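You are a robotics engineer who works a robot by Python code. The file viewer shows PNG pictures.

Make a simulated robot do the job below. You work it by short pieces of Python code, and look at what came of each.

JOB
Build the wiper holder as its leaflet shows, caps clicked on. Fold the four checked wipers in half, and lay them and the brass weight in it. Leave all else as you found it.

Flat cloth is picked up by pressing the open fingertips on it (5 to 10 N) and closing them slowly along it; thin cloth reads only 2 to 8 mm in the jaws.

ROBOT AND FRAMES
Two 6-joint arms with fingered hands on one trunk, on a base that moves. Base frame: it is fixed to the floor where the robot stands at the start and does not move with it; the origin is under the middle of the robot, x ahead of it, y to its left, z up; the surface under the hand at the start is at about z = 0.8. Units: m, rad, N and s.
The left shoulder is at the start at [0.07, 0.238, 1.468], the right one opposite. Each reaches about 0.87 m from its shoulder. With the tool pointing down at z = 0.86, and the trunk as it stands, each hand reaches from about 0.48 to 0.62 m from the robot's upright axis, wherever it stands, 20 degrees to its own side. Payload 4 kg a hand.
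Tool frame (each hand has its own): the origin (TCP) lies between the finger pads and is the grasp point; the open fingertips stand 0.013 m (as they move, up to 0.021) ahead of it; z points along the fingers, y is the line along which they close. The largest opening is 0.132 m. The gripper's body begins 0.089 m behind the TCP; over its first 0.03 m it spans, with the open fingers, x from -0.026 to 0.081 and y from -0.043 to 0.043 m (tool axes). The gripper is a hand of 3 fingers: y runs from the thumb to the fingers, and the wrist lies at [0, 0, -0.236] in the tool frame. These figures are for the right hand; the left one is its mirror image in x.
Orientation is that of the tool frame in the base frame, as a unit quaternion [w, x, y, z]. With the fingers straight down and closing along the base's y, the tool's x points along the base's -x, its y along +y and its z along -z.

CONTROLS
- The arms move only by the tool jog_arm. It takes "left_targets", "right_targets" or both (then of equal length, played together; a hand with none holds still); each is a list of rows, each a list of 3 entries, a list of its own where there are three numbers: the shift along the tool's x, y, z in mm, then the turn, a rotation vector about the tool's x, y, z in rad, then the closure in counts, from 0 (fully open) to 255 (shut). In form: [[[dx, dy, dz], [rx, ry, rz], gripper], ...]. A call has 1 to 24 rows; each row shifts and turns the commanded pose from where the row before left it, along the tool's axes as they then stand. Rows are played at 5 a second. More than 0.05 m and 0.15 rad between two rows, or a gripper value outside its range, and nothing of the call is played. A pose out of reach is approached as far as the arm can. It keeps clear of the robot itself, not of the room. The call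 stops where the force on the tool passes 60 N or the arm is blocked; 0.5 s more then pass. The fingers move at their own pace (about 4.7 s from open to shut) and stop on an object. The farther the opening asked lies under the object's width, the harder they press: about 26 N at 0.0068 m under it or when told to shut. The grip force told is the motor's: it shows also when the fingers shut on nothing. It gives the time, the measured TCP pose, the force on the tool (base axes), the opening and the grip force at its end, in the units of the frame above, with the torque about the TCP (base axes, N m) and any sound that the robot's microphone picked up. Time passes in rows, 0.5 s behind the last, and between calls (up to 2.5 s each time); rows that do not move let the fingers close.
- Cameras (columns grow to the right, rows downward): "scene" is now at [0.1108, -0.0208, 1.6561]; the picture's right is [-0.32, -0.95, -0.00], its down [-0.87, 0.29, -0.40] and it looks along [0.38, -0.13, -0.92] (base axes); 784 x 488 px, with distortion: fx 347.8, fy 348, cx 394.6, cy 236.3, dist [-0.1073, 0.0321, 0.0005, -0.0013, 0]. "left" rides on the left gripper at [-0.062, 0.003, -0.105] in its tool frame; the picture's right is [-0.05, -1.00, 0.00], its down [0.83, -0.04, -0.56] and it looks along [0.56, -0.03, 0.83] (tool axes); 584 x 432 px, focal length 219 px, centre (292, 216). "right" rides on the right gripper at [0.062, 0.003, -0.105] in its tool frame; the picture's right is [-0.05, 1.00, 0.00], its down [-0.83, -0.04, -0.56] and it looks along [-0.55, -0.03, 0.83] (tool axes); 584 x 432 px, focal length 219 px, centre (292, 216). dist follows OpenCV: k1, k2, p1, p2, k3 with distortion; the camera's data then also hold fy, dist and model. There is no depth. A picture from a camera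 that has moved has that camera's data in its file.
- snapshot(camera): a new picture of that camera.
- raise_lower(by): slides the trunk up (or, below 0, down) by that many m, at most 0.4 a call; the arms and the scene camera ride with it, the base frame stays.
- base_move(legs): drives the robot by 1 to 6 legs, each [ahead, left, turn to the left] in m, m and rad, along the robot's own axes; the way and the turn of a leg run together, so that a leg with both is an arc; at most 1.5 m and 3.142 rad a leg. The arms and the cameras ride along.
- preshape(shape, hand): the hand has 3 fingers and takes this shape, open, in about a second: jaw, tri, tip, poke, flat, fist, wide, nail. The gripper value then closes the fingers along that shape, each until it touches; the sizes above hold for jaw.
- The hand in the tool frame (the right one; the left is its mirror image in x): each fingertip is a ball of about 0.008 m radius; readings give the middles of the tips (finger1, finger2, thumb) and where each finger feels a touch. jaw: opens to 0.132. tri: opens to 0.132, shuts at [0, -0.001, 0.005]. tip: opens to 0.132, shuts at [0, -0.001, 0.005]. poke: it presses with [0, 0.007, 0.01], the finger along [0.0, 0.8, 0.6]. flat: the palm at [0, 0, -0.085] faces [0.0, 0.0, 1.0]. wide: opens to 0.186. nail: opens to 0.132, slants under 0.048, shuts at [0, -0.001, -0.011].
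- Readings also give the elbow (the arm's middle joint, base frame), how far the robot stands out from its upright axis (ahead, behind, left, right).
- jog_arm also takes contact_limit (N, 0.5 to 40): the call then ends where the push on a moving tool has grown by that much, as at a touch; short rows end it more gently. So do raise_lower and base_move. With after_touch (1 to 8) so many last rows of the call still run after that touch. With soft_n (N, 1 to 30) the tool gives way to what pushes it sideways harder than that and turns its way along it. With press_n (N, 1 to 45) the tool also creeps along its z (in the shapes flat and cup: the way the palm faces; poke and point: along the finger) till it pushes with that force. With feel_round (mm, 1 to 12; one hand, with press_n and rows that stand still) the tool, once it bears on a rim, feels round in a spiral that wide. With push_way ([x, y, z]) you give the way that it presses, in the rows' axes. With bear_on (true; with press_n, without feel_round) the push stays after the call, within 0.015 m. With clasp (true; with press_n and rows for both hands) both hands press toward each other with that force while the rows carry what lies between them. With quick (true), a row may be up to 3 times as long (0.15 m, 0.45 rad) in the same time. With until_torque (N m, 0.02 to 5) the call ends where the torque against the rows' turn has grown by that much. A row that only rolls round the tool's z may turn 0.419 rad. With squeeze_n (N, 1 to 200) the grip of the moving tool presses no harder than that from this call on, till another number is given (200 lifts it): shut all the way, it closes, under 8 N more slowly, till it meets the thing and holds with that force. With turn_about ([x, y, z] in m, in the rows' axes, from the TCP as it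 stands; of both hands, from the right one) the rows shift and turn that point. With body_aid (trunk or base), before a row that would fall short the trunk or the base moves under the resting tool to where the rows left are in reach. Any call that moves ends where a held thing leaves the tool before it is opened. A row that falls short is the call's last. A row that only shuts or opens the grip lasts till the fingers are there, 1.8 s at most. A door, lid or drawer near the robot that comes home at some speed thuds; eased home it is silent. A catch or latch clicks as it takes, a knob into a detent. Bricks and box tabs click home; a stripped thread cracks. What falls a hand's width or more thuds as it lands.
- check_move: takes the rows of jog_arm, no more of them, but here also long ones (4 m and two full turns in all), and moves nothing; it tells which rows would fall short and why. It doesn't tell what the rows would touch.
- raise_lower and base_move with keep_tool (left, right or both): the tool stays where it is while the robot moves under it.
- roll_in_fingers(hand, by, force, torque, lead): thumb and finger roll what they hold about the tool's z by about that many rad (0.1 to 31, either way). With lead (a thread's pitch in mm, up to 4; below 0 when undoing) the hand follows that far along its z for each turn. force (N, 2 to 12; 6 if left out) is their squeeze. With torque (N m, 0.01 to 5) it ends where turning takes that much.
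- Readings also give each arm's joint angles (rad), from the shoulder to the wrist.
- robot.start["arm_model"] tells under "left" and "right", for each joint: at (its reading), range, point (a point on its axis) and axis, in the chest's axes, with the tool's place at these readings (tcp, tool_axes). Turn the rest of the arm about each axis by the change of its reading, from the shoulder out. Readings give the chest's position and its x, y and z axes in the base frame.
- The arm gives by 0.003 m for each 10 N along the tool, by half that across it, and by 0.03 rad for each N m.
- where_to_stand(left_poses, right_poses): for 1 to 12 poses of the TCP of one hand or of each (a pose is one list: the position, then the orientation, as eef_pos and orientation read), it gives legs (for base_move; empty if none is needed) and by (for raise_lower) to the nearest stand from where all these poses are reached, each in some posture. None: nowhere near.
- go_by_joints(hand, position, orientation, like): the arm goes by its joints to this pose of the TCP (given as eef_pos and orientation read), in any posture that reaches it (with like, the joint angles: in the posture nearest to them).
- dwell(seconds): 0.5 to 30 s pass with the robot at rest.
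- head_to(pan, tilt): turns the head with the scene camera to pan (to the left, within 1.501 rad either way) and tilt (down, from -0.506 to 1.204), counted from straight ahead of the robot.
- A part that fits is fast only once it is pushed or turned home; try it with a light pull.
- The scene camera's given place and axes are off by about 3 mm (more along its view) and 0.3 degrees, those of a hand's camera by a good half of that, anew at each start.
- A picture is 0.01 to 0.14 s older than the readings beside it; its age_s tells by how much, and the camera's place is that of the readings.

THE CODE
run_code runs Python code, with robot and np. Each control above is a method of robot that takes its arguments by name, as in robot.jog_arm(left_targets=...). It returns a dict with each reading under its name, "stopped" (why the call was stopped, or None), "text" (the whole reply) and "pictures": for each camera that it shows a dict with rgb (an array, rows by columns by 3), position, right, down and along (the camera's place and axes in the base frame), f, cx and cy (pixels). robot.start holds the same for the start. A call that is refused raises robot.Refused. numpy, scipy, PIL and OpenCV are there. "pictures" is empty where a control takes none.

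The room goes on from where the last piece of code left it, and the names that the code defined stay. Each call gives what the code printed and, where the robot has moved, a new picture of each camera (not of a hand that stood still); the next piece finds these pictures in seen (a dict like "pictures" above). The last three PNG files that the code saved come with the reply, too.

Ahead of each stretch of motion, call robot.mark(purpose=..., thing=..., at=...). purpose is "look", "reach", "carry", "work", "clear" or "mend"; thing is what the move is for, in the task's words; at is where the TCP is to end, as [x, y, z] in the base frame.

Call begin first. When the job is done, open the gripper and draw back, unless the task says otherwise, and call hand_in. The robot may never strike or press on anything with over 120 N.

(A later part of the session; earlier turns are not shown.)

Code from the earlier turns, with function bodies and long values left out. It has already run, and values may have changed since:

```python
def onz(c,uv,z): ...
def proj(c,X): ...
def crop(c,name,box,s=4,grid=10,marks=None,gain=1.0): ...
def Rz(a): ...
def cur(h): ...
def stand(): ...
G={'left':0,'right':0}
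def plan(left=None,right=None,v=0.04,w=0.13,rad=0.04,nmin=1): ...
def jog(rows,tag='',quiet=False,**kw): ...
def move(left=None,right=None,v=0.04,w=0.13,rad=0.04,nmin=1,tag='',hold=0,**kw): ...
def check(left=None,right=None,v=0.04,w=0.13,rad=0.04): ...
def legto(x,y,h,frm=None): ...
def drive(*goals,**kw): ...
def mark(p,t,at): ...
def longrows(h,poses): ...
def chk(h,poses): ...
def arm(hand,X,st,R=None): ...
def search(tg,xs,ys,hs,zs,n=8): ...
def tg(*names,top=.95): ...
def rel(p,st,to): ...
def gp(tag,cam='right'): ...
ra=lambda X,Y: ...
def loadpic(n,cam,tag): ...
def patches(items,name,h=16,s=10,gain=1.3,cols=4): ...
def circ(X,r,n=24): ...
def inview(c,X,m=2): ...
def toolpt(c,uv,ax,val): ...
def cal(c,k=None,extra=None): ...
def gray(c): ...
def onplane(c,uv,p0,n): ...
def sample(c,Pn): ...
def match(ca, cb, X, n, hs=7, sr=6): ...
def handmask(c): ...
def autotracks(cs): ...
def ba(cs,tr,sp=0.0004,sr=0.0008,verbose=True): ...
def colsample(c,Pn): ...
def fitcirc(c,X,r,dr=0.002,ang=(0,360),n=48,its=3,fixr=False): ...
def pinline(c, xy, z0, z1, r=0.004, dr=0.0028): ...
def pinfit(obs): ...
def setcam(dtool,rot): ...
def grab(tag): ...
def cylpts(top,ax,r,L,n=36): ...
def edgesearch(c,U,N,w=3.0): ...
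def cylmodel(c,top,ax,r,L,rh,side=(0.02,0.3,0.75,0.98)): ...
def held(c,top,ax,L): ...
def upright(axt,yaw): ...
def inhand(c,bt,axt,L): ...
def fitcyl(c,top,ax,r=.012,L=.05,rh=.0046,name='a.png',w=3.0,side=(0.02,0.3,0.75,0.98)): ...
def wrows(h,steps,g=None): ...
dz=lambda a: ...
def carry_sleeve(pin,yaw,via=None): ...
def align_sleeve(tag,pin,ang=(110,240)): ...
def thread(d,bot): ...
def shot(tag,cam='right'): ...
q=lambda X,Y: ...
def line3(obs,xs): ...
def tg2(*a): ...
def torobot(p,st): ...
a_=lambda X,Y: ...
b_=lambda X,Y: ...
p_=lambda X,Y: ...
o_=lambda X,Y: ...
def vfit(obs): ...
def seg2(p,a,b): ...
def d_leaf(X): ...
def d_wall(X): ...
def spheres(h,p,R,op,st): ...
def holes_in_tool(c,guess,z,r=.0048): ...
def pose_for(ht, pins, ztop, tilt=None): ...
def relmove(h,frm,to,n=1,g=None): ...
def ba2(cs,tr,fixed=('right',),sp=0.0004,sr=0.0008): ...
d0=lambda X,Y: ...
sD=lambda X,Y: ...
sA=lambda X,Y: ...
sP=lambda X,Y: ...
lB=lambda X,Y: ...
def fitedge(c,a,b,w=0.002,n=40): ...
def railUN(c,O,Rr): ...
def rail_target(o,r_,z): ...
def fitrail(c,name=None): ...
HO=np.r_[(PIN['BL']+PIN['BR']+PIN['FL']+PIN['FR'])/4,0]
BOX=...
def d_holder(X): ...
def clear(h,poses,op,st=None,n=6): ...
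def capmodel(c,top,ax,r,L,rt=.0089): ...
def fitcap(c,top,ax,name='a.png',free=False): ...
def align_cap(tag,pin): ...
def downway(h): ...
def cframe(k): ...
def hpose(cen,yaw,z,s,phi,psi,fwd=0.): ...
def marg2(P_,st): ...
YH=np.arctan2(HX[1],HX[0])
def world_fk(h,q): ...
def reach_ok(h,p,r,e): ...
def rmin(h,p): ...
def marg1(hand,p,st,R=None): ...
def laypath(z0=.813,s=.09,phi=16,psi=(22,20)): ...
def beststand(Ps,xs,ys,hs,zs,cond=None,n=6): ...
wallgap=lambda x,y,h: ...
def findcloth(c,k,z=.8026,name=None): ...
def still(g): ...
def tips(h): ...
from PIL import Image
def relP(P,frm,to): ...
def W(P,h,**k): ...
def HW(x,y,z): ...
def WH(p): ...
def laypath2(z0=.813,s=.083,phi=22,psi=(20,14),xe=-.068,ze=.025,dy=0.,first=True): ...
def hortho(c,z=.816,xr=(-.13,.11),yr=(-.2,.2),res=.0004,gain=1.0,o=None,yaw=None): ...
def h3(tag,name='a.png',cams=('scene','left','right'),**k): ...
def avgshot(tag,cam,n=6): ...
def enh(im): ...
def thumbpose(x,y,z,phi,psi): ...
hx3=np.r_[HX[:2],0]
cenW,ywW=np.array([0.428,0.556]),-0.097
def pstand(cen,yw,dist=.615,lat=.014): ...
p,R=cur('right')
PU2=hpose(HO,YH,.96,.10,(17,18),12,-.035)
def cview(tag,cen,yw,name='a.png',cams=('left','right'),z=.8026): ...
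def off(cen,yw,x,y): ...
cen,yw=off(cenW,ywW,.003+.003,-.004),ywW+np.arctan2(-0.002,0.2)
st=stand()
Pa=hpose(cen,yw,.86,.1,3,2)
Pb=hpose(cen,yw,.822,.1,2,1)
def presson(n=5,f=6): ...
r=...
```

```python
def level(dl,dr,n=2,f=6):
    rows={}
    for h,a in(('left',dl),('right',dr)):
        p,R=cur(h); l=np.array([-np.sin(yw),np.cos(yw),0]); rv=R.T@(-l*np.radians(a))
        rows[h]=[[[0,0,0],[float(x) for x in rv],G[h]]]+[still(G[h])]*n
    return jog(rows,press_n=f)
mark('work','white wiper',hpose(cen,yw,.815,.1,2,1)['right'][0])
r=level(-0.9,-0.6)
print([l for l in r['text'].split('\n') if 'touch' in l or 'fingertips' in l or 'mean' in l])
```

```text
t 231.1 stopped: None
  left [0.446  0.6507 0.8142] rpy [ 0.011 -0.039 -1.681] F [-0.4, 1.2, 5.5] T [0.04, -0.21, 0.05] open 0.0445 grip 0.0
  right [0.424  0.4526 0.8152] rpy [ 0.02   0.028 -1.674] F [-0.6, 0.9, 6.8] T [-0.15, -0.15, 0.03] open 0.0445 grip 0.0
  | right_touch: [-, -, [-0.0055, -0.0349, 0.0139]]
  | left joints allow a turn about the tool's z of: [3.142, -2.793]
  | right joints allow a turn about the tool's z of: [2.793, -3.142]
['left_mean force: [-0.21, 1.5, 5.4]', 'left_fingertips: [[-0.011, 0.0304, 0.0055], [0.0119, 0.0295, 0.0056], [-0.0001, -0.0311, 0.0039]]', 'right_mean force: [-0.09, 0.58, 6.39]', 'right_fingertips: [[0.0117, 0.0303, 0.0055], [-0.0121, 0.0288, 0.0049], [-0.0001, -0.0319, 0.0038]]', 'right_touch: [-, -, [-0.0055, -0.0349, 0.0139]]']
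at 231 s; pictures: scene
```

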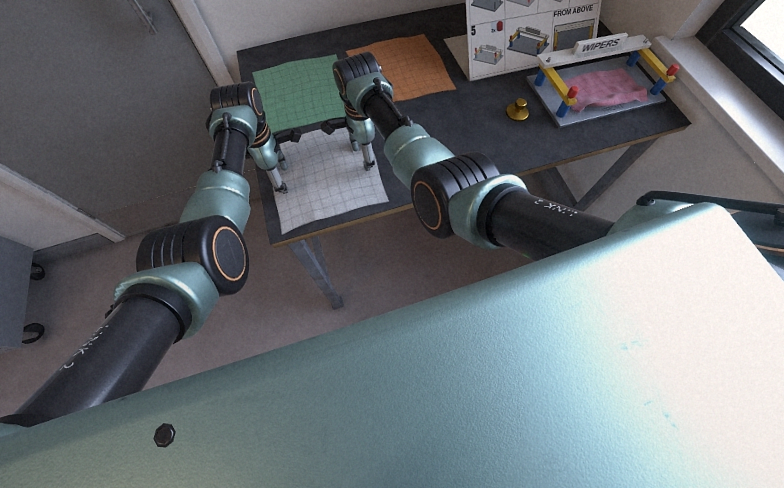

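```python
rows={}
for h,a in(('left',.4),('right',.1)):
    p,R=cur(h); l=np.array([-np.sin(yw),np.cos(yw),0]); rv=R.T@(-l*np.radians(a))
    rows[h]=[[[0,0,0],[float(x) for x in rv],170],still(170)]+[still(255)]*7
r=jog(rows,press_n=6,squeeze_n=16)
print([l for l in r['text'].split('\n') if 'touch' in l or 'fingertips' in l or 'mean' in l])
for cam in('left','right','scene'): shot('W2',cam)
cview('W2',cenW,ywW)
```

```text
t 236.1 stopped: None
  left [0.4453 0.6499 0.8133] rpy [ 0.012 -0.038 -1.679] F [-0.1, -0.3, 4.4] T [-0.02, -0.03, 0.02] open 0.0 grip 16.0
  right [0.4233 0.4528 0.8155] rpy [ 0.014  0.03  -1.674] F [-2.3, 0.5, 8.1] T [-0.01, 0.02, 0.01] open 0.001 grip 16.1
  | right_touch: [-, -, [-0.005, -0.0073, 0.0153]]
  | left joints allow a turn about the tool's z of: [3.142, -2.793]
  | right joints allow a turn about the tool's z of: [2.793, -3.142]
['left_mean force: [-0.57, 0.31, 5.81]', 'left_fingertips: [[-0.0116, 0.0014, 0.0044], [0.0118, 0.0151, 0.0018], [-0.0008, 0.0002, 0.0022]]', 'right_mean force: [-1.26, 0.56, 6.03]', 'right_fingertips: [[0.0118, 0.0053, 0.0062], [-0.0119, 0.014, 0.0021], [0.0, -0.0071, 0.0041]]', 'right_touch: [-, -, [-0.005, -0.0073, 0.0153]]']
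at 236 s; pictures: scene, right, left, a.png
```

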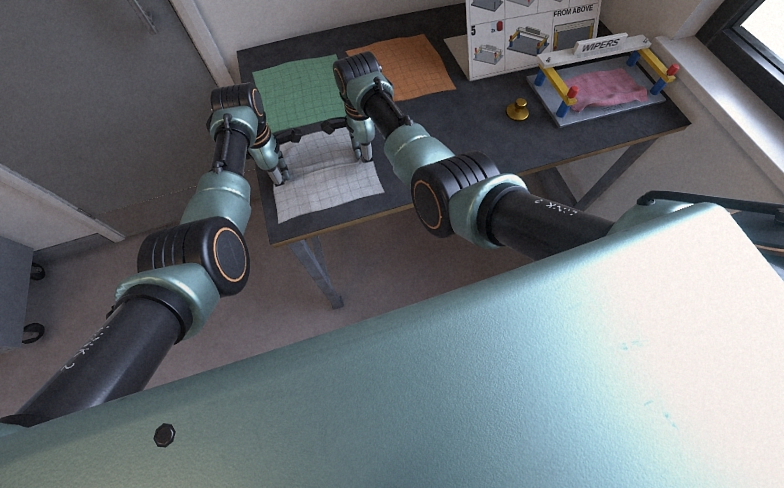

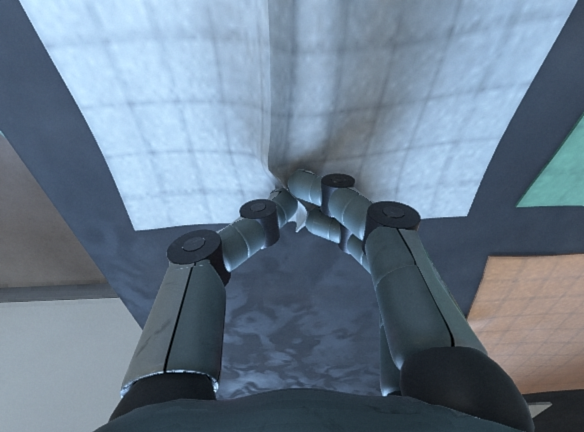

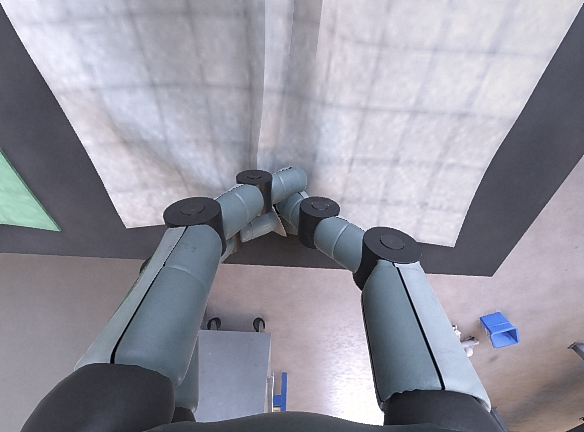

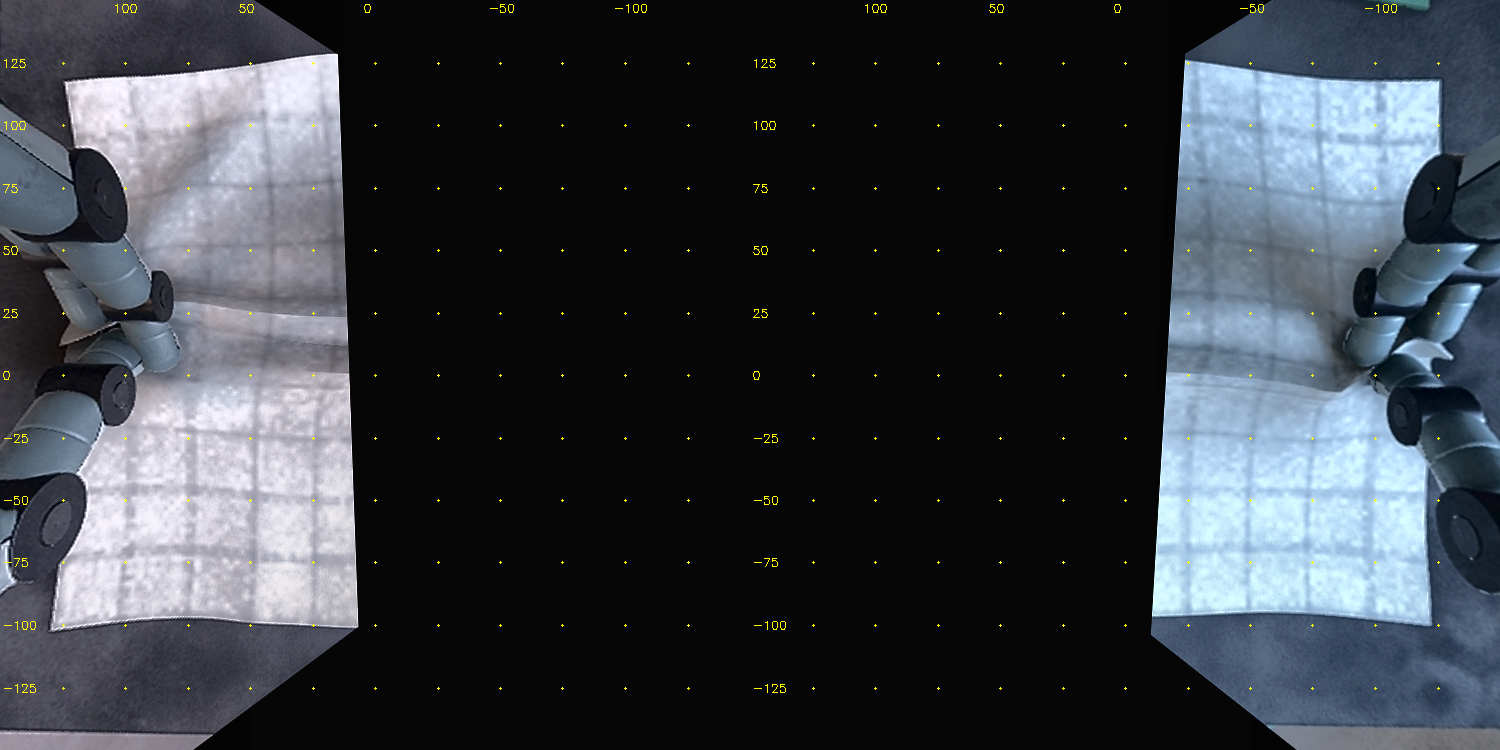

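```python
def laypts(z0,phi,s=.1,dy=0.,xe=-.075,xt=.043):
    pts=[(-.02,1.008,18),(-.016,z0+.165,18),(xt,z0+.138,20),(xt-.002,z0+.116,20),(.005,z0+.093,18),(-.035,z0+.062,14),(xe+.01,z0+.034,10),(xe,z0+.024,9)]
    return [hpose(HW(0,dy,0),YH,z,s,phi,ps,x) for x,z,ps in pts]
for LS_ in((-0.25,-0.05,-0.36,1.309),(-0.26,-0.05,-0.36,1.309),(-0.26,-0.05,-0.33,1.309),(-0.27,-0.055,-0.32,1.309)):
  for phi in((12,15),(10,12)):
    LP=laypts(.82,phi)
    print(LS_,phi,np.min([marg2(P,LS_) for P in LP],0),[marg2(P,LS_) for P in (LP[0],LP[3],LP[-1])])
LP=laypts(.82,(12,15))
for h in('left','right'): clear(h,[P[h] for P in LP],0,(-0.26,-0.05,-0.33,1.309),n=8)
print(BOX)
```

```text
(-0.25, -0.05, -0.36, 1.309) (12, 15) [-0.001  0.032] [[0.066, 0.056], [0.154, 0.05], [-0.001, 0.032]]
(-0.25, -0.05, -0.36, 1.309) (10, 12) [-0.019  0.006] [[0.047, 0.028], [0.14, 0.056], [-0.019, 0.006]]
(-0.26, -0.05, -0.36, 1.309) (12, 15) [0.019 0.021] [[0.09, 0.066], [0.175, 0.021], [0.019, 0.043]]
(-0.26, -0.05, -0.36, 1.309) (10, 12) [0.004 0.017] [[0.072, 0.039], [0.161, 0.027], [0.004, 0.017]]
(-0.26, -0.05, -0.33, 1.309) (12, 15) [-0.008  0.043] [[0.055, 0.093], [0.147, 0.043], [-0.008, 0.065]]
(-0.26, -0.05, -0.33, 1.309) (10, 12) [-0.023  0.04 ] [[0.037, 0.066], [0.134, 0.048], [-0.023, 0.04]]
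(-0.27, -0.055, -0.32, 1.309) (12, 15) [0.016 0.023] [[0.077, 0.1], [0.167, 0.023], [0.016, 0.073]]
(-0.27, -0.055, -0.32, 1.309) (10, 12) [0.001 0.029] [[0.06, 0.074], [0.153, 0.029], [0.001, 0.048]]
[(0.0144, ('holder', 'mid'), 7), (0.0146, ('holder', 'tip'), 3), (0.0179, ('holder', 'dip'), 7), (0.0183, ('holder', 'pip'), 7), (0.0211, ('holder', 'prox'), 7), (0.0351, ('holder', 'palm'), 7), (0.0801, ('holder', 'wrist'), 7), (0.0935, ('holder', 'cam'), 7)]
[(0.0125, ('holder', 'mid'), 7), (0.0152, ('holder', 'tip'), 3), (0.0157, ('holder', 'pip'), 7), (0.017, ('holder', 'dip'), 7), (0.0173, ('holder', 'prox'), 7), (0.0313, ('holder', 'palm'), 7), (0.0723, ('wall', 'pip'), 7), (0.0742, ('wall', 'prox'), 7)]
{'rail': ((0.048, 0.09), (-0.176, 0.176), (0.875, 0.887)), 'fin': ((0.063, 0.075), (-0.08, 0.08), (0.887, 0.92)), 'barL': ((-0.076, 0.076), (0.148, 0.172), (0.863, 0.875)), 'barR': ((-0.076, 0.076), (-0.172, -0.148), (0.863, 0.875)), 'slv-1-1': ((-0.072, -0.048), (-0.17200000000000001, -0.148), (0.813, 0.863)), 'pin-1-1': ((-0.064, -0.055999999999999994), (-0.164, -0.156), (0.813, 0.898)), 'slv-11': ((-0.072, -0.048), (0.148, 0.17200000000000001), (0.813, 0.863)), 'pin-11': ((-0.064, -0.055999999999999994), (0.156, 0.164), (0.813, 0.898)), 'slv1-1': ((0.048, 0.072), (-0.17200000000000001, -0.148), (0.813, 0.863)), 'pin1-1': ((0.055999999999999994, 0.064), (-0.164, -0.156), (0.813, 0.898)), 'slv11': ((0.048, 0.072), (0.148, 0.17200000000000001), (0.813, 0.863)), 'pin11': ((0.055999999999999994, 0.064), (0.156, 0.164), (0.813, 0.898))}
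at 236 s; pictures: none, as the robot has not moved
```

```python
st=stand(); LS=(-0.262,-0.055,-0.335,st[3])
Pe=hpose(HO,YH,1.04,0.101,(13,14),18,-0.02); Pc=relP(Pe,LS,st)
P0=hpose(cen,yw,.86,.1,3,2,.001); Pm=hpose(cen,yw,0.94,0.1005,8,8,0.003)
print(marg2(P0,st),marg2(Pm,st),marg2(Pc,st),np.min([marg2(P,LS) for P in laypts(.82,(13,14),.101)],0))
wl=[W(P0,'left',v=.015),W(Pm,'left',v=.022),W(Pc,'left',v=.028)]; wr=[W(P0,'right',v=.015),W(Pm,'right',v=.022),W(Pc,'right',v=.028)]
mark('carry','white wiper',Pe['right'][0])
r=move(left=wl,right=wr)
for cam in('left','right','scene'): shot('W3',cam)
```

```text
[0.058, 0.044] [0.04, 0.038] [0.1, 0.08] [0.018 0.037]
t 239.0 stopped: None
  left [0.4575 0.6951 1.0372] rpy [ 0.317 -0.215 -1.527] F [-0.3, -0.1, 0.0] T [-0.04, -0.05, 0.01] open 0.0 grip 16.0
  right [0.4814 0.4929 1.0365] rpy [ 0.32   0.236 -1.387] F [-0.4, 0.8, -0.8] T [-0.02, -0.1, -0.04] open 0.0 grip 15.8
  | left joints allow a turn about the tool's z of: [3.142, -2.618]
  | right joints allow a turn about the tool's z of: [2.967, -2.793]
at 240 s; pictures: scene, right, left
```

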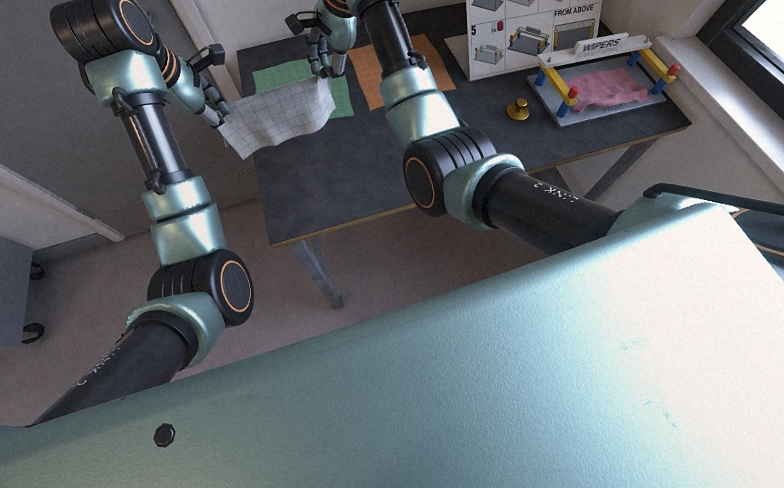

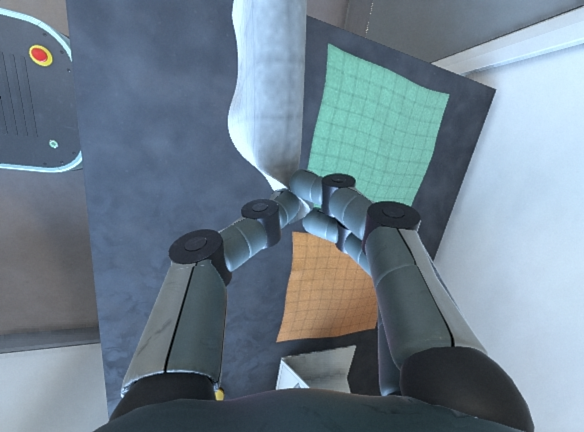

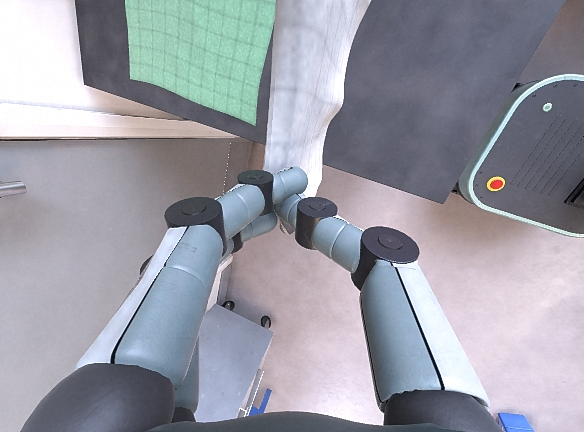

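```python
r=drive((LS[0],LS[1]+.008,LS[2]))
for cam in('left','right','scene'): shot('W4',cam)
c=gp('W4','scene')
pts=[HW(x,y,.813) for x in(-.095,.095) for y in(-.18,.18)]+[HW(-.06,y,.901) for y in(-.16,.16)]
crop(c,'a.png',(180,30,410,250),s=5,gain=1.5,marks=[proj(c,p) for p in pts])
for h in('left','right'): print(WH(cur(h)[0]))
```

```text
t 244.4 stopped: None
  left [ 0.3735 -0.1296  1.0367] rpy [ 0.319 -0.215 -1.761] F [-0.2, -0.1, -0.2] T [-0.04, -0.03, 0.01] open 0.0 grip 15.5
  right [ 0.3504 -0.332   1.036 ] rpy [ 0.319  0.236 -1.621] F [-0.1, 0.9, -0.7] T [-0.07, -0.09, -0.04] open 0.0 grip 15.9
stand (-0.2667, -0.0459, -0.335, 1.3094) [0.72, 0.27, 0.3, 0.3]
[-0.0213  0.1056  1.0367]
[-0.0208 -0.0981  1.036 ]
at 245 s; pictures: scene, right, left, a.png
```

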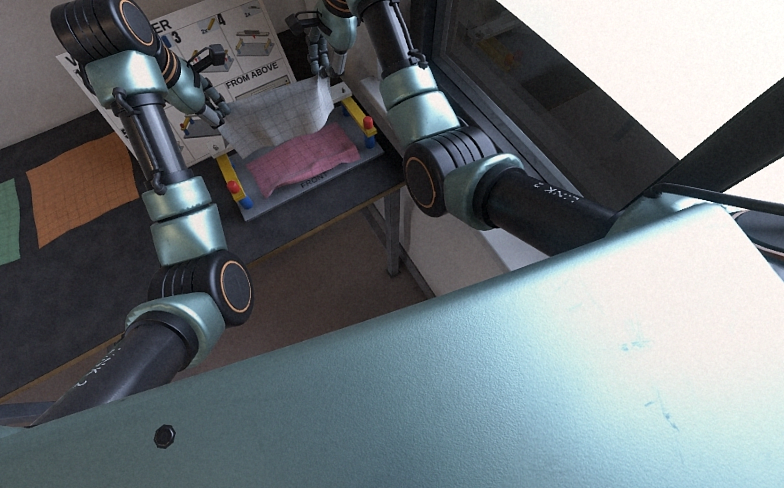

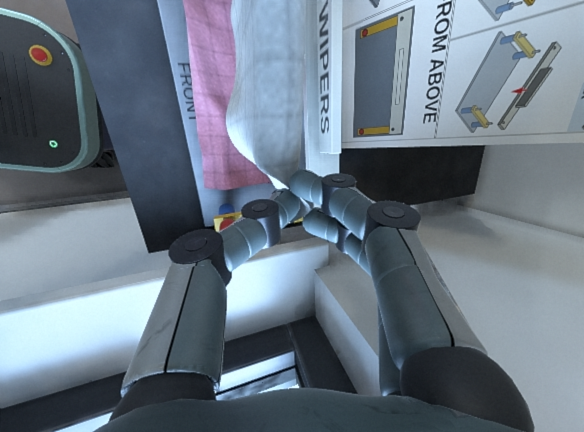

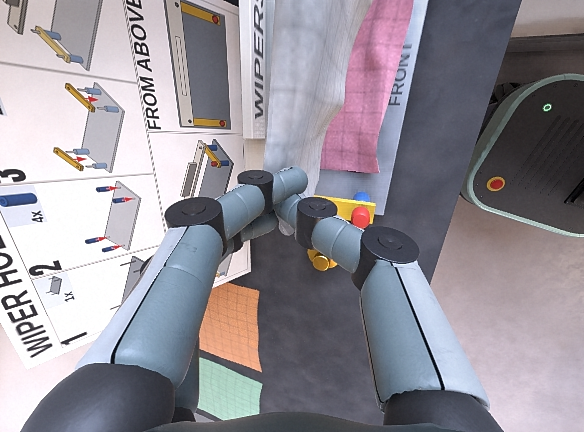

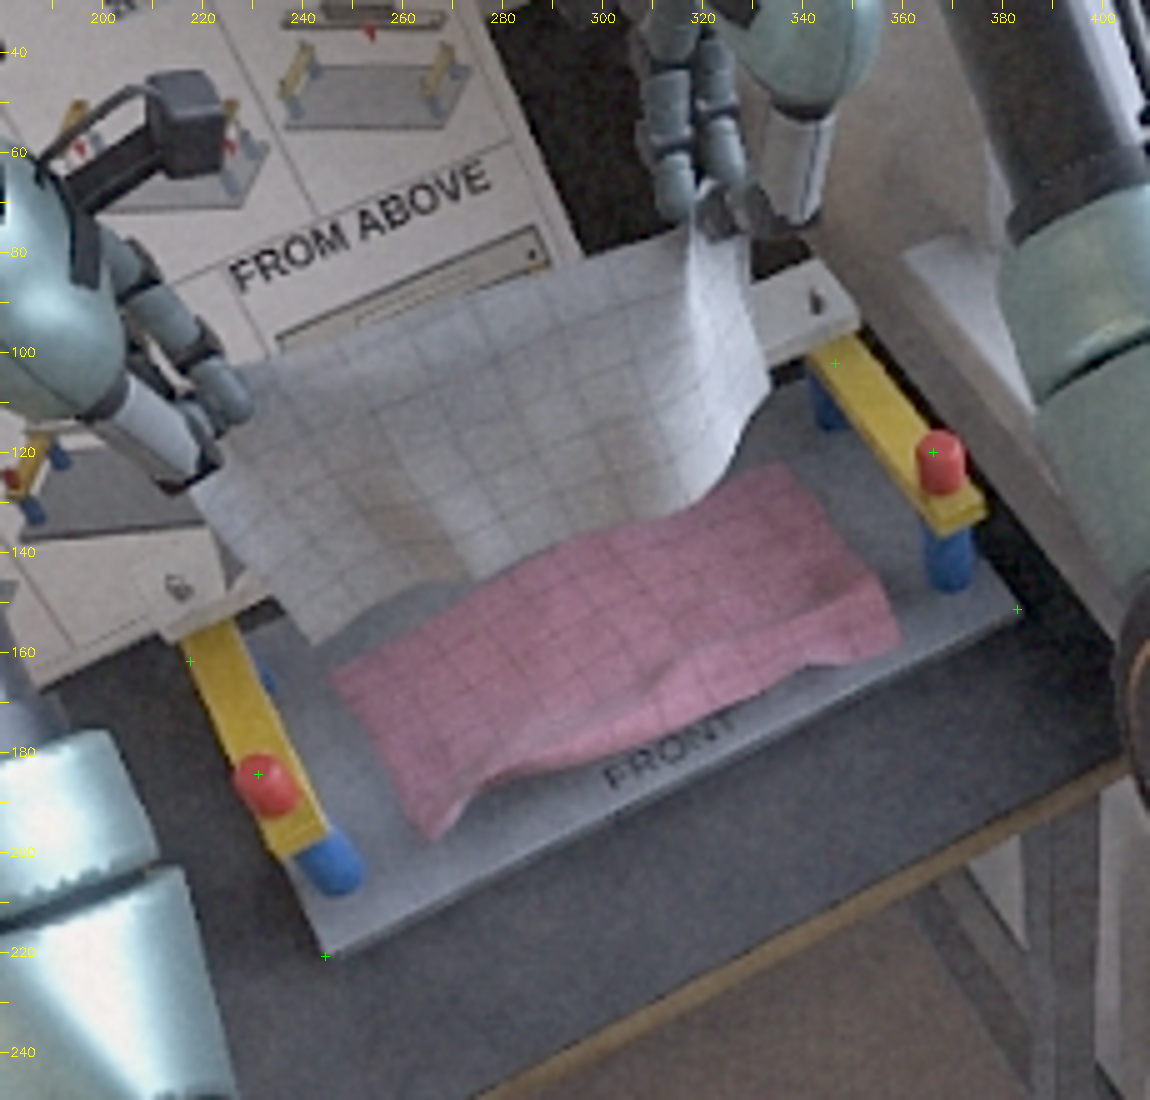

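```python
for uv in((242,158),(260,148),(274,146),(297,136),(316,132),(333,107)):
    print(uv,[np.round(WH(onz(c,uv,z)),3) for z in(0.905,0.915)])
st=stand()
LP=laypts(.82,(13,14),.101)[1:]
print([marg2(P,st) for P in LP])
check(left=[W(P,'left') for P in LP],right=[W(P,'right') for P in LP],v=0.018,rad=0.02)
```

```text
(242, 158) [array([-0.013,  0.116,  0.905]), array([-0.022,  0.116,  0.915])]
(260, 148) [array([-0.009,  0.073,  0.905]), array([-0.018,  0.073,  0.915])]
(274, 146) [array([-0.021,  0.045,  0.905]), array([-0.03 ,  0.046,  0.915])]
(297, 136) [array([-0.023, -0.008,  0.905]), array([-0.032, -0.007,  0.915])]
(316, 132) [array([-0.035, -0.049,  0.905]), array([-0.044, -0.046,  0.915])]
(333, 107) [array([ 0.011, -0.113,  0.905]), array([ 0.001, -0.11 ,  0.915])]
[[0.081, 0.097], [0.177, 0.029], [0.169, 0.02], [0.112, 0.085], [0.06, 0.092], [0.029, 0.077], [0.016, 0.071]]
17 rows: every row is in reach
left fingertips at the last pose, as now bent (base frame): [[0.318, -0.14, 0.842], [0.336, -0.118, 0.842], [0.321, -0.128, 0.842]]
right fingertips at the last pose, as now bent (base frame): [[0.304, -0.316, 0.842], [0.308, -0.341, 0.841], [0.291, -0.326, 0.839]]
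at 245 s; pictures: scene
```

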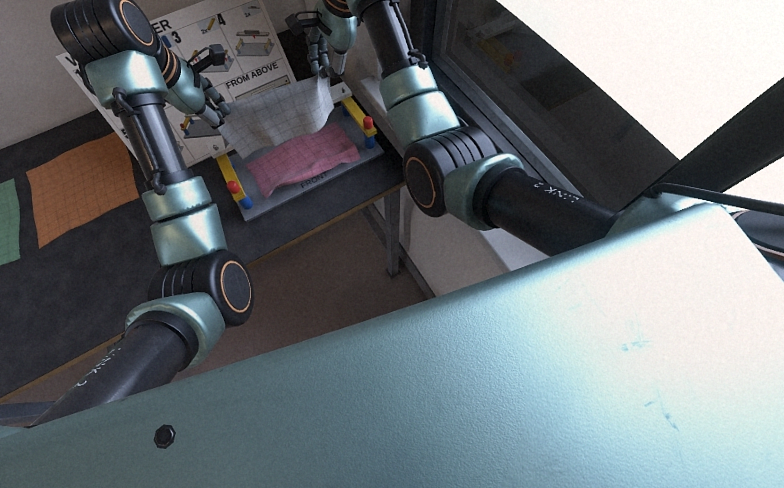

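```python
LP=laypts(.823,(13,14),.101,xe=-.073,xt=.045)[1:]
mark('carry','white wiper',LP[-1]['right'][0])
r=move(left=[W(P,'left') for P in LP],right=[W(P,'right') for P in LP],v=0.015,rad=0.02)
for cam in('left','right','scene'): shot('W5',cam)
h3('W5',res=.0005,z=.82)
```

```text
t 249.1 stopped: None
  left [ 0.3207 -0.1277  0.8469] rpy [ 0.158 -0.223 -1.72 ] F [-0.1, -0.3, 0.0] T [0.03, -0.03, 0.02] open 0.0 grip 15.7
  right [ 0.2982 -0.3282  0.8466] rpy [ 0.165  0.24  -1.648] F [0.2, 0.6, -0.4] T [-0.05, -0.03, -0.01] open 0.0 grip 16.0
  | left joints allow a turn about the tool's z of: [3.142, -2.618]
  | right joints allow a turn about the tool's z of: [3.142, -2.793]
at 249 s; pictures: scene, right, left, a.png
```

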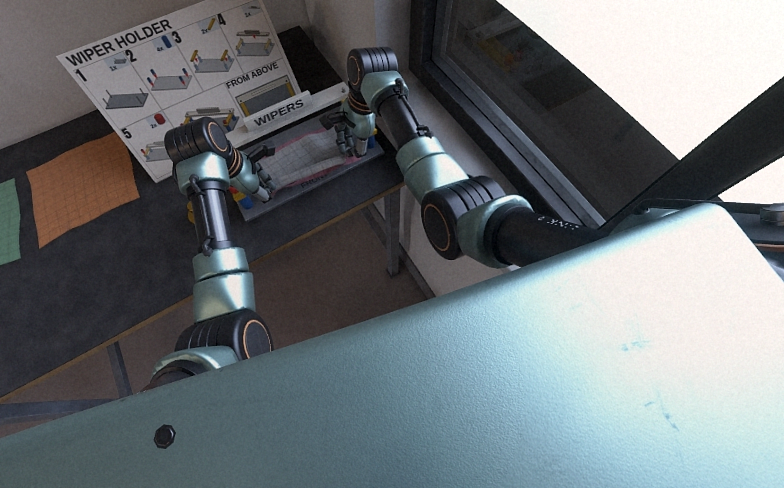

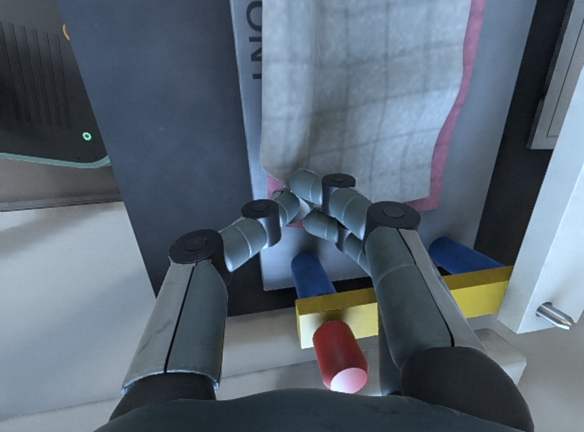

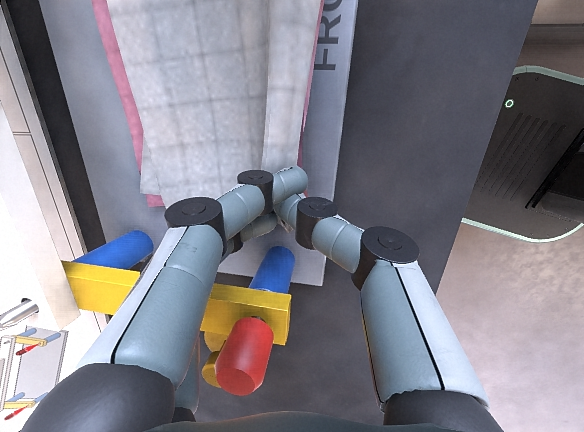

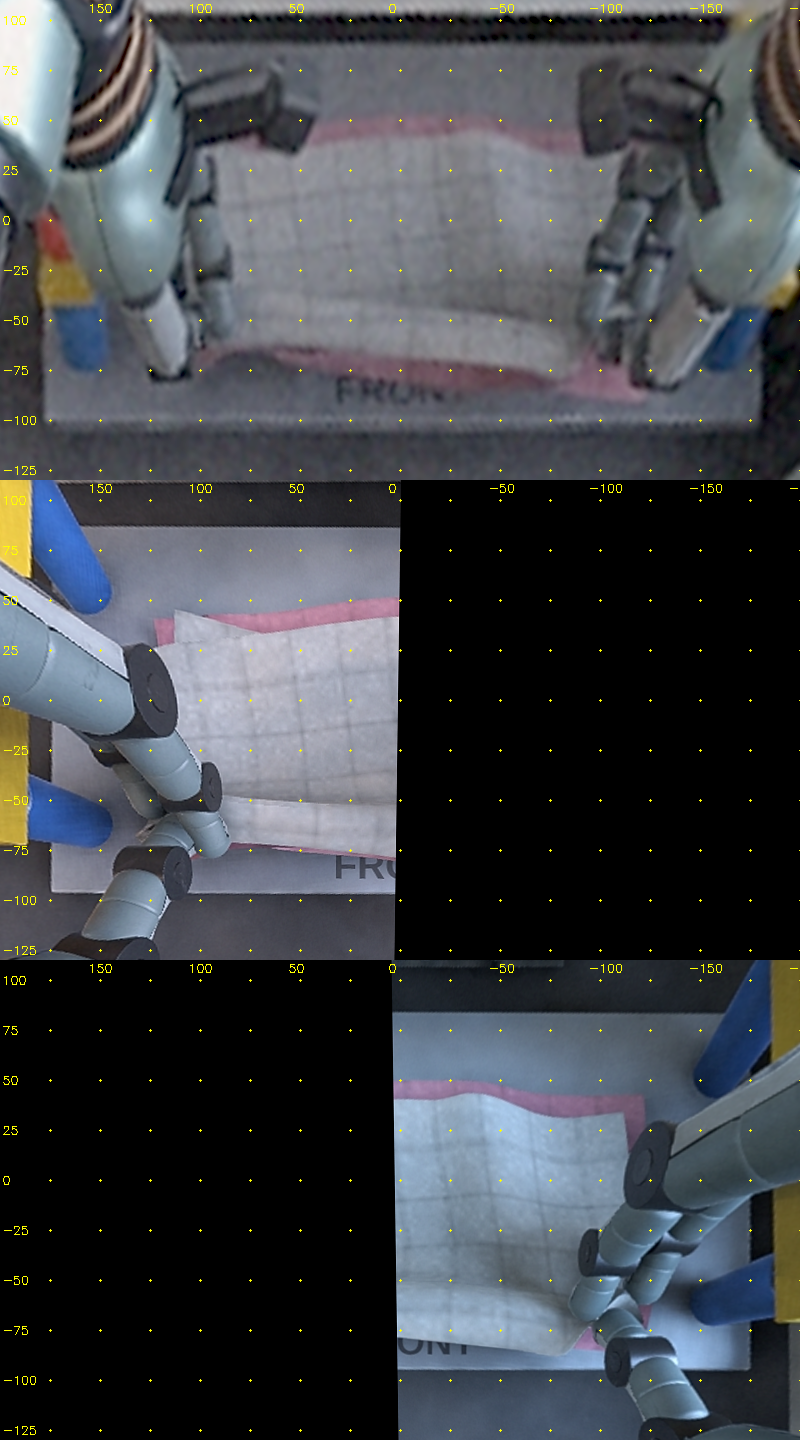

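```python
def release(z0,xe,phi=(13,14),s=.101,zt=.96):
    st=stand()
    PU1=hpose(HO,YH,z0+.06,s,phi,9,xe+.004); PU2=hpose(HO,YH,zt,s,phi,9,-.04)
    print(marg2(PU1,st),marg2(PU2,st))
    rows,_=plan(left=[W(PU1,'left',g=170,v=.012),W(PU2,'left',v=.03)],right=[W(PU1,'right',g=170,v=.012),W(PU2,'right',v=.03)],rad=.015)
    return jog({h:[still(170)]+x for h,x in rows.items()})
mark('clear','white wiper',hpose(HO,YH,.96,.101,14,9,-.04)['right'][0])
r=release(.823,-.073)
for cam in('left','right','scene'): avgshot('W6',cam,3)
h3('W6',res=.0005,z=.82)
```

```text
[0.028, 0.071] [0.1, 0.108]
t 252.2 stopped: None
  left [ 0.3546 -0.1318  0.9596] rpy [ 0.157 -0.222 -1.721] F [-0.2, 0.1, 0.0] T [-0.03, -0.03, 0.02] open 0.0435 grip 0.1
  right [ 0.331  -0.3327  0.9609] rpy [ 0.156  0.243 -1.652] F [0.0, 0.5, -0.2] T [-0.06, -0.03, -0.01] open 0.044 grip 0.0
  | left joints allow a turn about the tool's z of: [3.316, -2.618]
  | right joints allow a turn about the tool's z of: [2.967, -2.793]
at 252 s; pictures: scene, right, left, a.png
```

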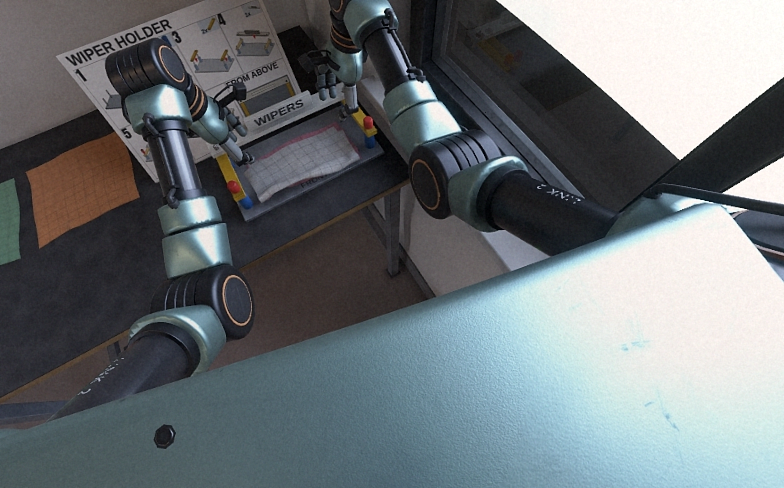

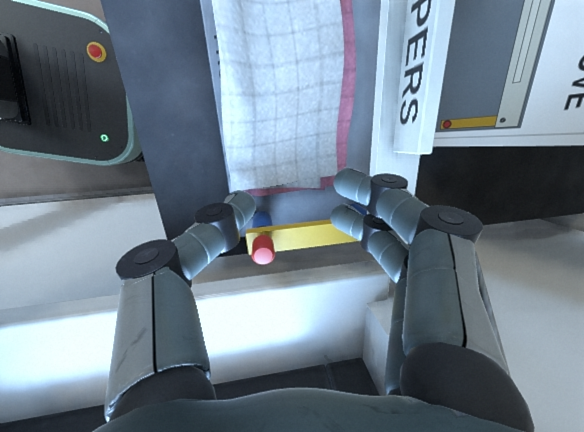

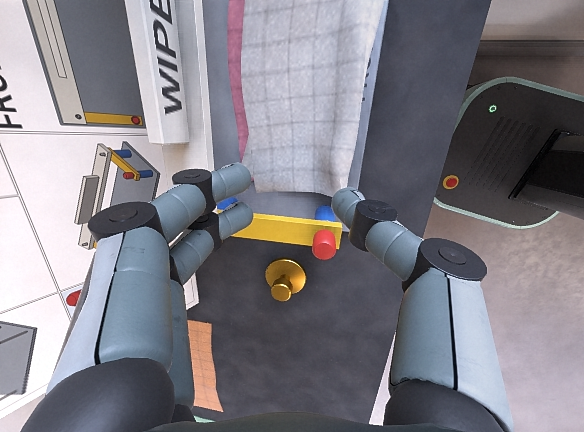

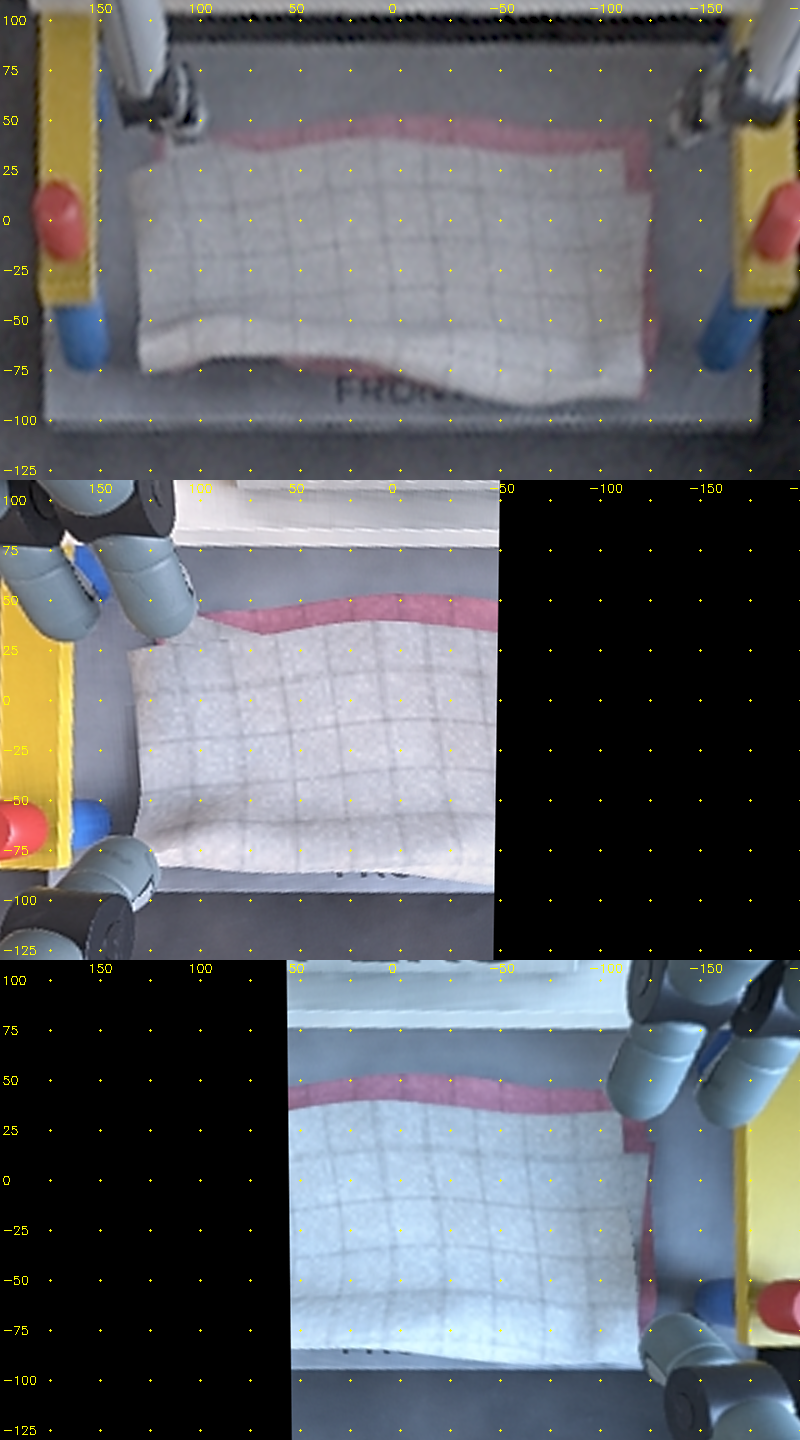

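```python
cenO,ywO=cframe('orange'); print(cenO,ywO)
st=stand(); Pn={h:cur(h) for h in('left','right')}
def simdrive(P,st,goals,op,n=8):
    frm=st[:3]; out=[]
    for g in goals:
        a,b,th=legto(*g,frm=frm)
        for t in np.linspace(0,1,n+1)[1:]:
            tt=th*t; V=np.eye(2)*t if abs(th)<1e-6 else np.array([[np.sin(tt),-(1-np.cos(tt))],[1-np.cos(tt),np.sin(tt)]])/th
            xy=np.array(frm[:2])+Rz(frm[2])[:2,:2]@V@np.array([a,b]); s_=(*xy,frm[2]+tt,st[3]); Q=relP(P,st,s_)
            m=min((round(float(f(X)-r),3),nm,h,n_) for h in Q for X,r,n_ in spheres(h,*Q[h],op,s_) for nm,f in(('leaf',d_leaf),('wall',d_wall),('holder',d_holder)))
            out.append((np.round(s_[:3],2).tolist(),m,np.round(Q['right'][0],2).tolist()))
        frm=g
    for o in out: print(o)
for lat in(.014,.03,.045):
  OS=(*pstand(cenO,ywO,.615,lat),st[3])
  for phi in((2,2),(5,0),(6,-2),(8,-4)):
    Ps=[hpose(cenO,ywO,z,.1,phi,ps) for z,ps in((.815,.5),(.87,2),(.95,6))]
    print(lat,phi,[marg2(P,OS) for P in Ps],end=' '); clear('right',[P['right'] for P in Ps],.044,OS,n=2)
OS=pstand(cenO,ywO,.615,.03)
simdrive(Pn,st,[OS],.044)
```

```text
[0.675  0.2422] -0.098718408448806
0.014 (2, 2) [[0.064, 0.063], [0.036, 0.034], [-0.006, 0.001]] [(0.0215, ('leaf', 'wrist'), 0), (0.0359, ('leaf', 'palm'), 0)]
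0.014 (5, 0) [[0.072, 0.052], [0.054, 0.021], [0.016, -0.015]] [(0.029, ('leaf', 'wrist'), 0), (0.0404, ('leaf', 'palm'), 0)]
0.014 (6, -2) [[0.074, 0.041], [0.06, 0.008], [0.023, -0.03]] [(0.0366, ('leaf', 'wrist'), 0), (0.0447, ('leaf', 'palm'), 1)]
0.014 (8, -4) [[0.077, 0.031], [0.073, -0.004], [0.038, -0.045]] [(0.044, ('leaf', 'wrist'), 0), (0.0471, ('leaf', 'pip'), 2)]
0.03 (2, 2) [[0.052, 0.086], [0.014, 0.06], [-0.033, 0.032]] [(0.0215, ('leaf', 'wrist'), 0), (0.0359, ('leaf', 'palm'), 0)]
0.03 (5, 0) [[0.061, 0.074], [0.031, 0.046], [-0.013, 0.016]] [(0.029, ('leaf', 'wrist'), 0), (0.0404, ('leaf', 'palm'), 0)]
0.03 (6, -2) [[0.063, 0.063], [0.037, 0.033], [-0.005, -0.0]] [(0.0366, ('leaf', 'wrist'), 0), (0.0447, ('leaf', 'palm'), 1)]
0.03 (8, -4) [[0.067, 0.052], [0.049, 0.02], [0.009, -0.016]] [(0.044, ('leaf', 'wrist'), 0), (0.0471, ('leaf', 'pip'), 2)]
0.045 (2, 2) [[0.04, 0.097], [-0.005, 0.086], [-0.057, 0.062]] [(0.0215, ('leaf', 'wrist'), 0), (0.0359, ('leaf', 'palm'), 0)]
0.045 (5, 0) [[0.049, 0.094], [0.011, 0.072], [-0.037, 0.045]] [(0.029, ('leaf', 'wrist'), 0), (0.0404, ('leaf', 'palm'), 0)]
0.045 (6, -2) [[0.052, 0.084], [0.016, 0.058], [-0.031, 0.029]] [(0.0366, ('leaf', 'wrist'), 0), (0.0447, ('leaf', 'palm'), 1)]
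0.045 (8, -4) [[0.057, 0.072], [0.028, 0.044], [-0.017, 0.013]] [(0.044, ('leaf', 'wrist'), 0), (0.0471, ('leaf', 'pip'), 2)]
([-0.22, -0.0, -0.31], (0.037, 'holder', 'right', 'tip'), [0.39, -0.27, 0.96])
([-0.18, 0.04, -0.28], (0.031, 'holder', 'right', 'tip'), [0.44, -0.21, 0.96])
([-0.13, 0.09, -0.25], (0.03, 'holder', 'right', 'tip'), [0.49, -0.15, 0.96])
([-0.09, 0.13, -0.22], (0.036, 'leaf', 'right', 'tip'), [0.54, -0.08, 0.96])
([-0.05, 0.18, -0.19], (0.002, 'leaf', 'right', 'tip'), [0.59, -0.01, 0.96])
([-0.01, 0.23, -0.16], (-0.014, 'leaf', 'right', 'pip'), [0.63, 0.05, 0.96])
([0.03, 0.28, -0.13], (0.006, 'leaf', 'right', 'palm'), [0.67, 0.12, 0.96])
([0.07, 0.33, -0.1], (0.062, 'leaf', 'right', 'wrist'), [0.71, 0.19, 0.96])
at 252 s; pictures: none, as the robot has not moved
```

```python
OS=pstand(cenO,ywO,.615,.02); print(OS)
simdrive(Pn,st,[(-0.11,0.26,-0.14),OS],.044,n=6)
```

```text
(np.float64(0.06496541725254366), np.float64(0.3227658857129257), np.float64(-0.098718408448806))
([-0.24, 0.0, -0.3], (0.046, 'holder', 'left', 'tip'), [0.37, -0.26, 0.96])
([-0.21, 0.05, -0.27], (0.032, 'holder', 'right', 'tip'), [0.41, -0.19, 0.96])
([-0.18, 0.1, -0.24], (0.041, 'holder', 'right', 'tip'), [0.44, -0.12, 0.96])
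([-0.16, 0.15, -0.2], (0.054, 'holder', 'right', 'tip'), [0.47, -0.05, 0.96])
([-0.13, 0.21, -0.17], (0.075, 'leaf', 'right', 'tip'), [0.5, 0.02, 0.96])
([-0.11, 0.26, -0.14], (0.058, 'leaf', 'right', 'tip'), [0.53, 0.09, 0.96])
([-0.08, 0.27, -0.13], (0.038, 'leaf', 'right', 'tip'), [0.56, 0.11, 0.96])
([-0.05, 0.28, -0.13], (0.027, 'leaf', 'right', 'pip'), [0.59, 0.12, 0.96])
([-0.02, 0.29, -0.12], (0.031, 'leaf', 'right', 'pip'), [0.62, 0.14, 0.96])
([0.01, 0.3, -0.11], (0.04, 'leaf', 'right', 'palm'), [0.65, 0.15, 0.96])
([0.04, 0.31, -0.11], (0.044, 'leaf', 'right', 'palm'), [0.68, 0.17, 0.96])
([0.06, 0.32, -0.1], (0.054, 'leaf', 'right', 'palm'), [0.71, 0.18, 0.96])
at 252 s; pictures: none, as the robot has not moved
```

```python
mark('reach','orange wiper',hpose(cenO,ywO,.815,.1,0,1)['right'][0])
r=drive((-0.12,0.285,-0.125),OS)
for cam in('left','right','scene'): avgshot('O0',cam,3)
cview('O0',cenO,ywO)
```

```text
t 256.3 stopped: None
  left [0.6864 0.3706 0.9598] rpy [ 0.159 -0.221 -1.496] F [-0.1, 0.0, -0.1] T [0.01, 0.0, 0.04] open 0.0435 grip 0.0
  right [0.7083 0.1692 0.9603] rpy [ 0.158  0.242 -1.426] F [-0.3, 0.5, -0.7] T [-0.05, -0.08, -0.02] open 0.044 grip 0.1
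stand (0.0621, 0.3146, -0.113, 1.3094) [0.72, 0.26, 0.3, 0.3]
at 256 s; pictures: scene, right, left, a.png
```

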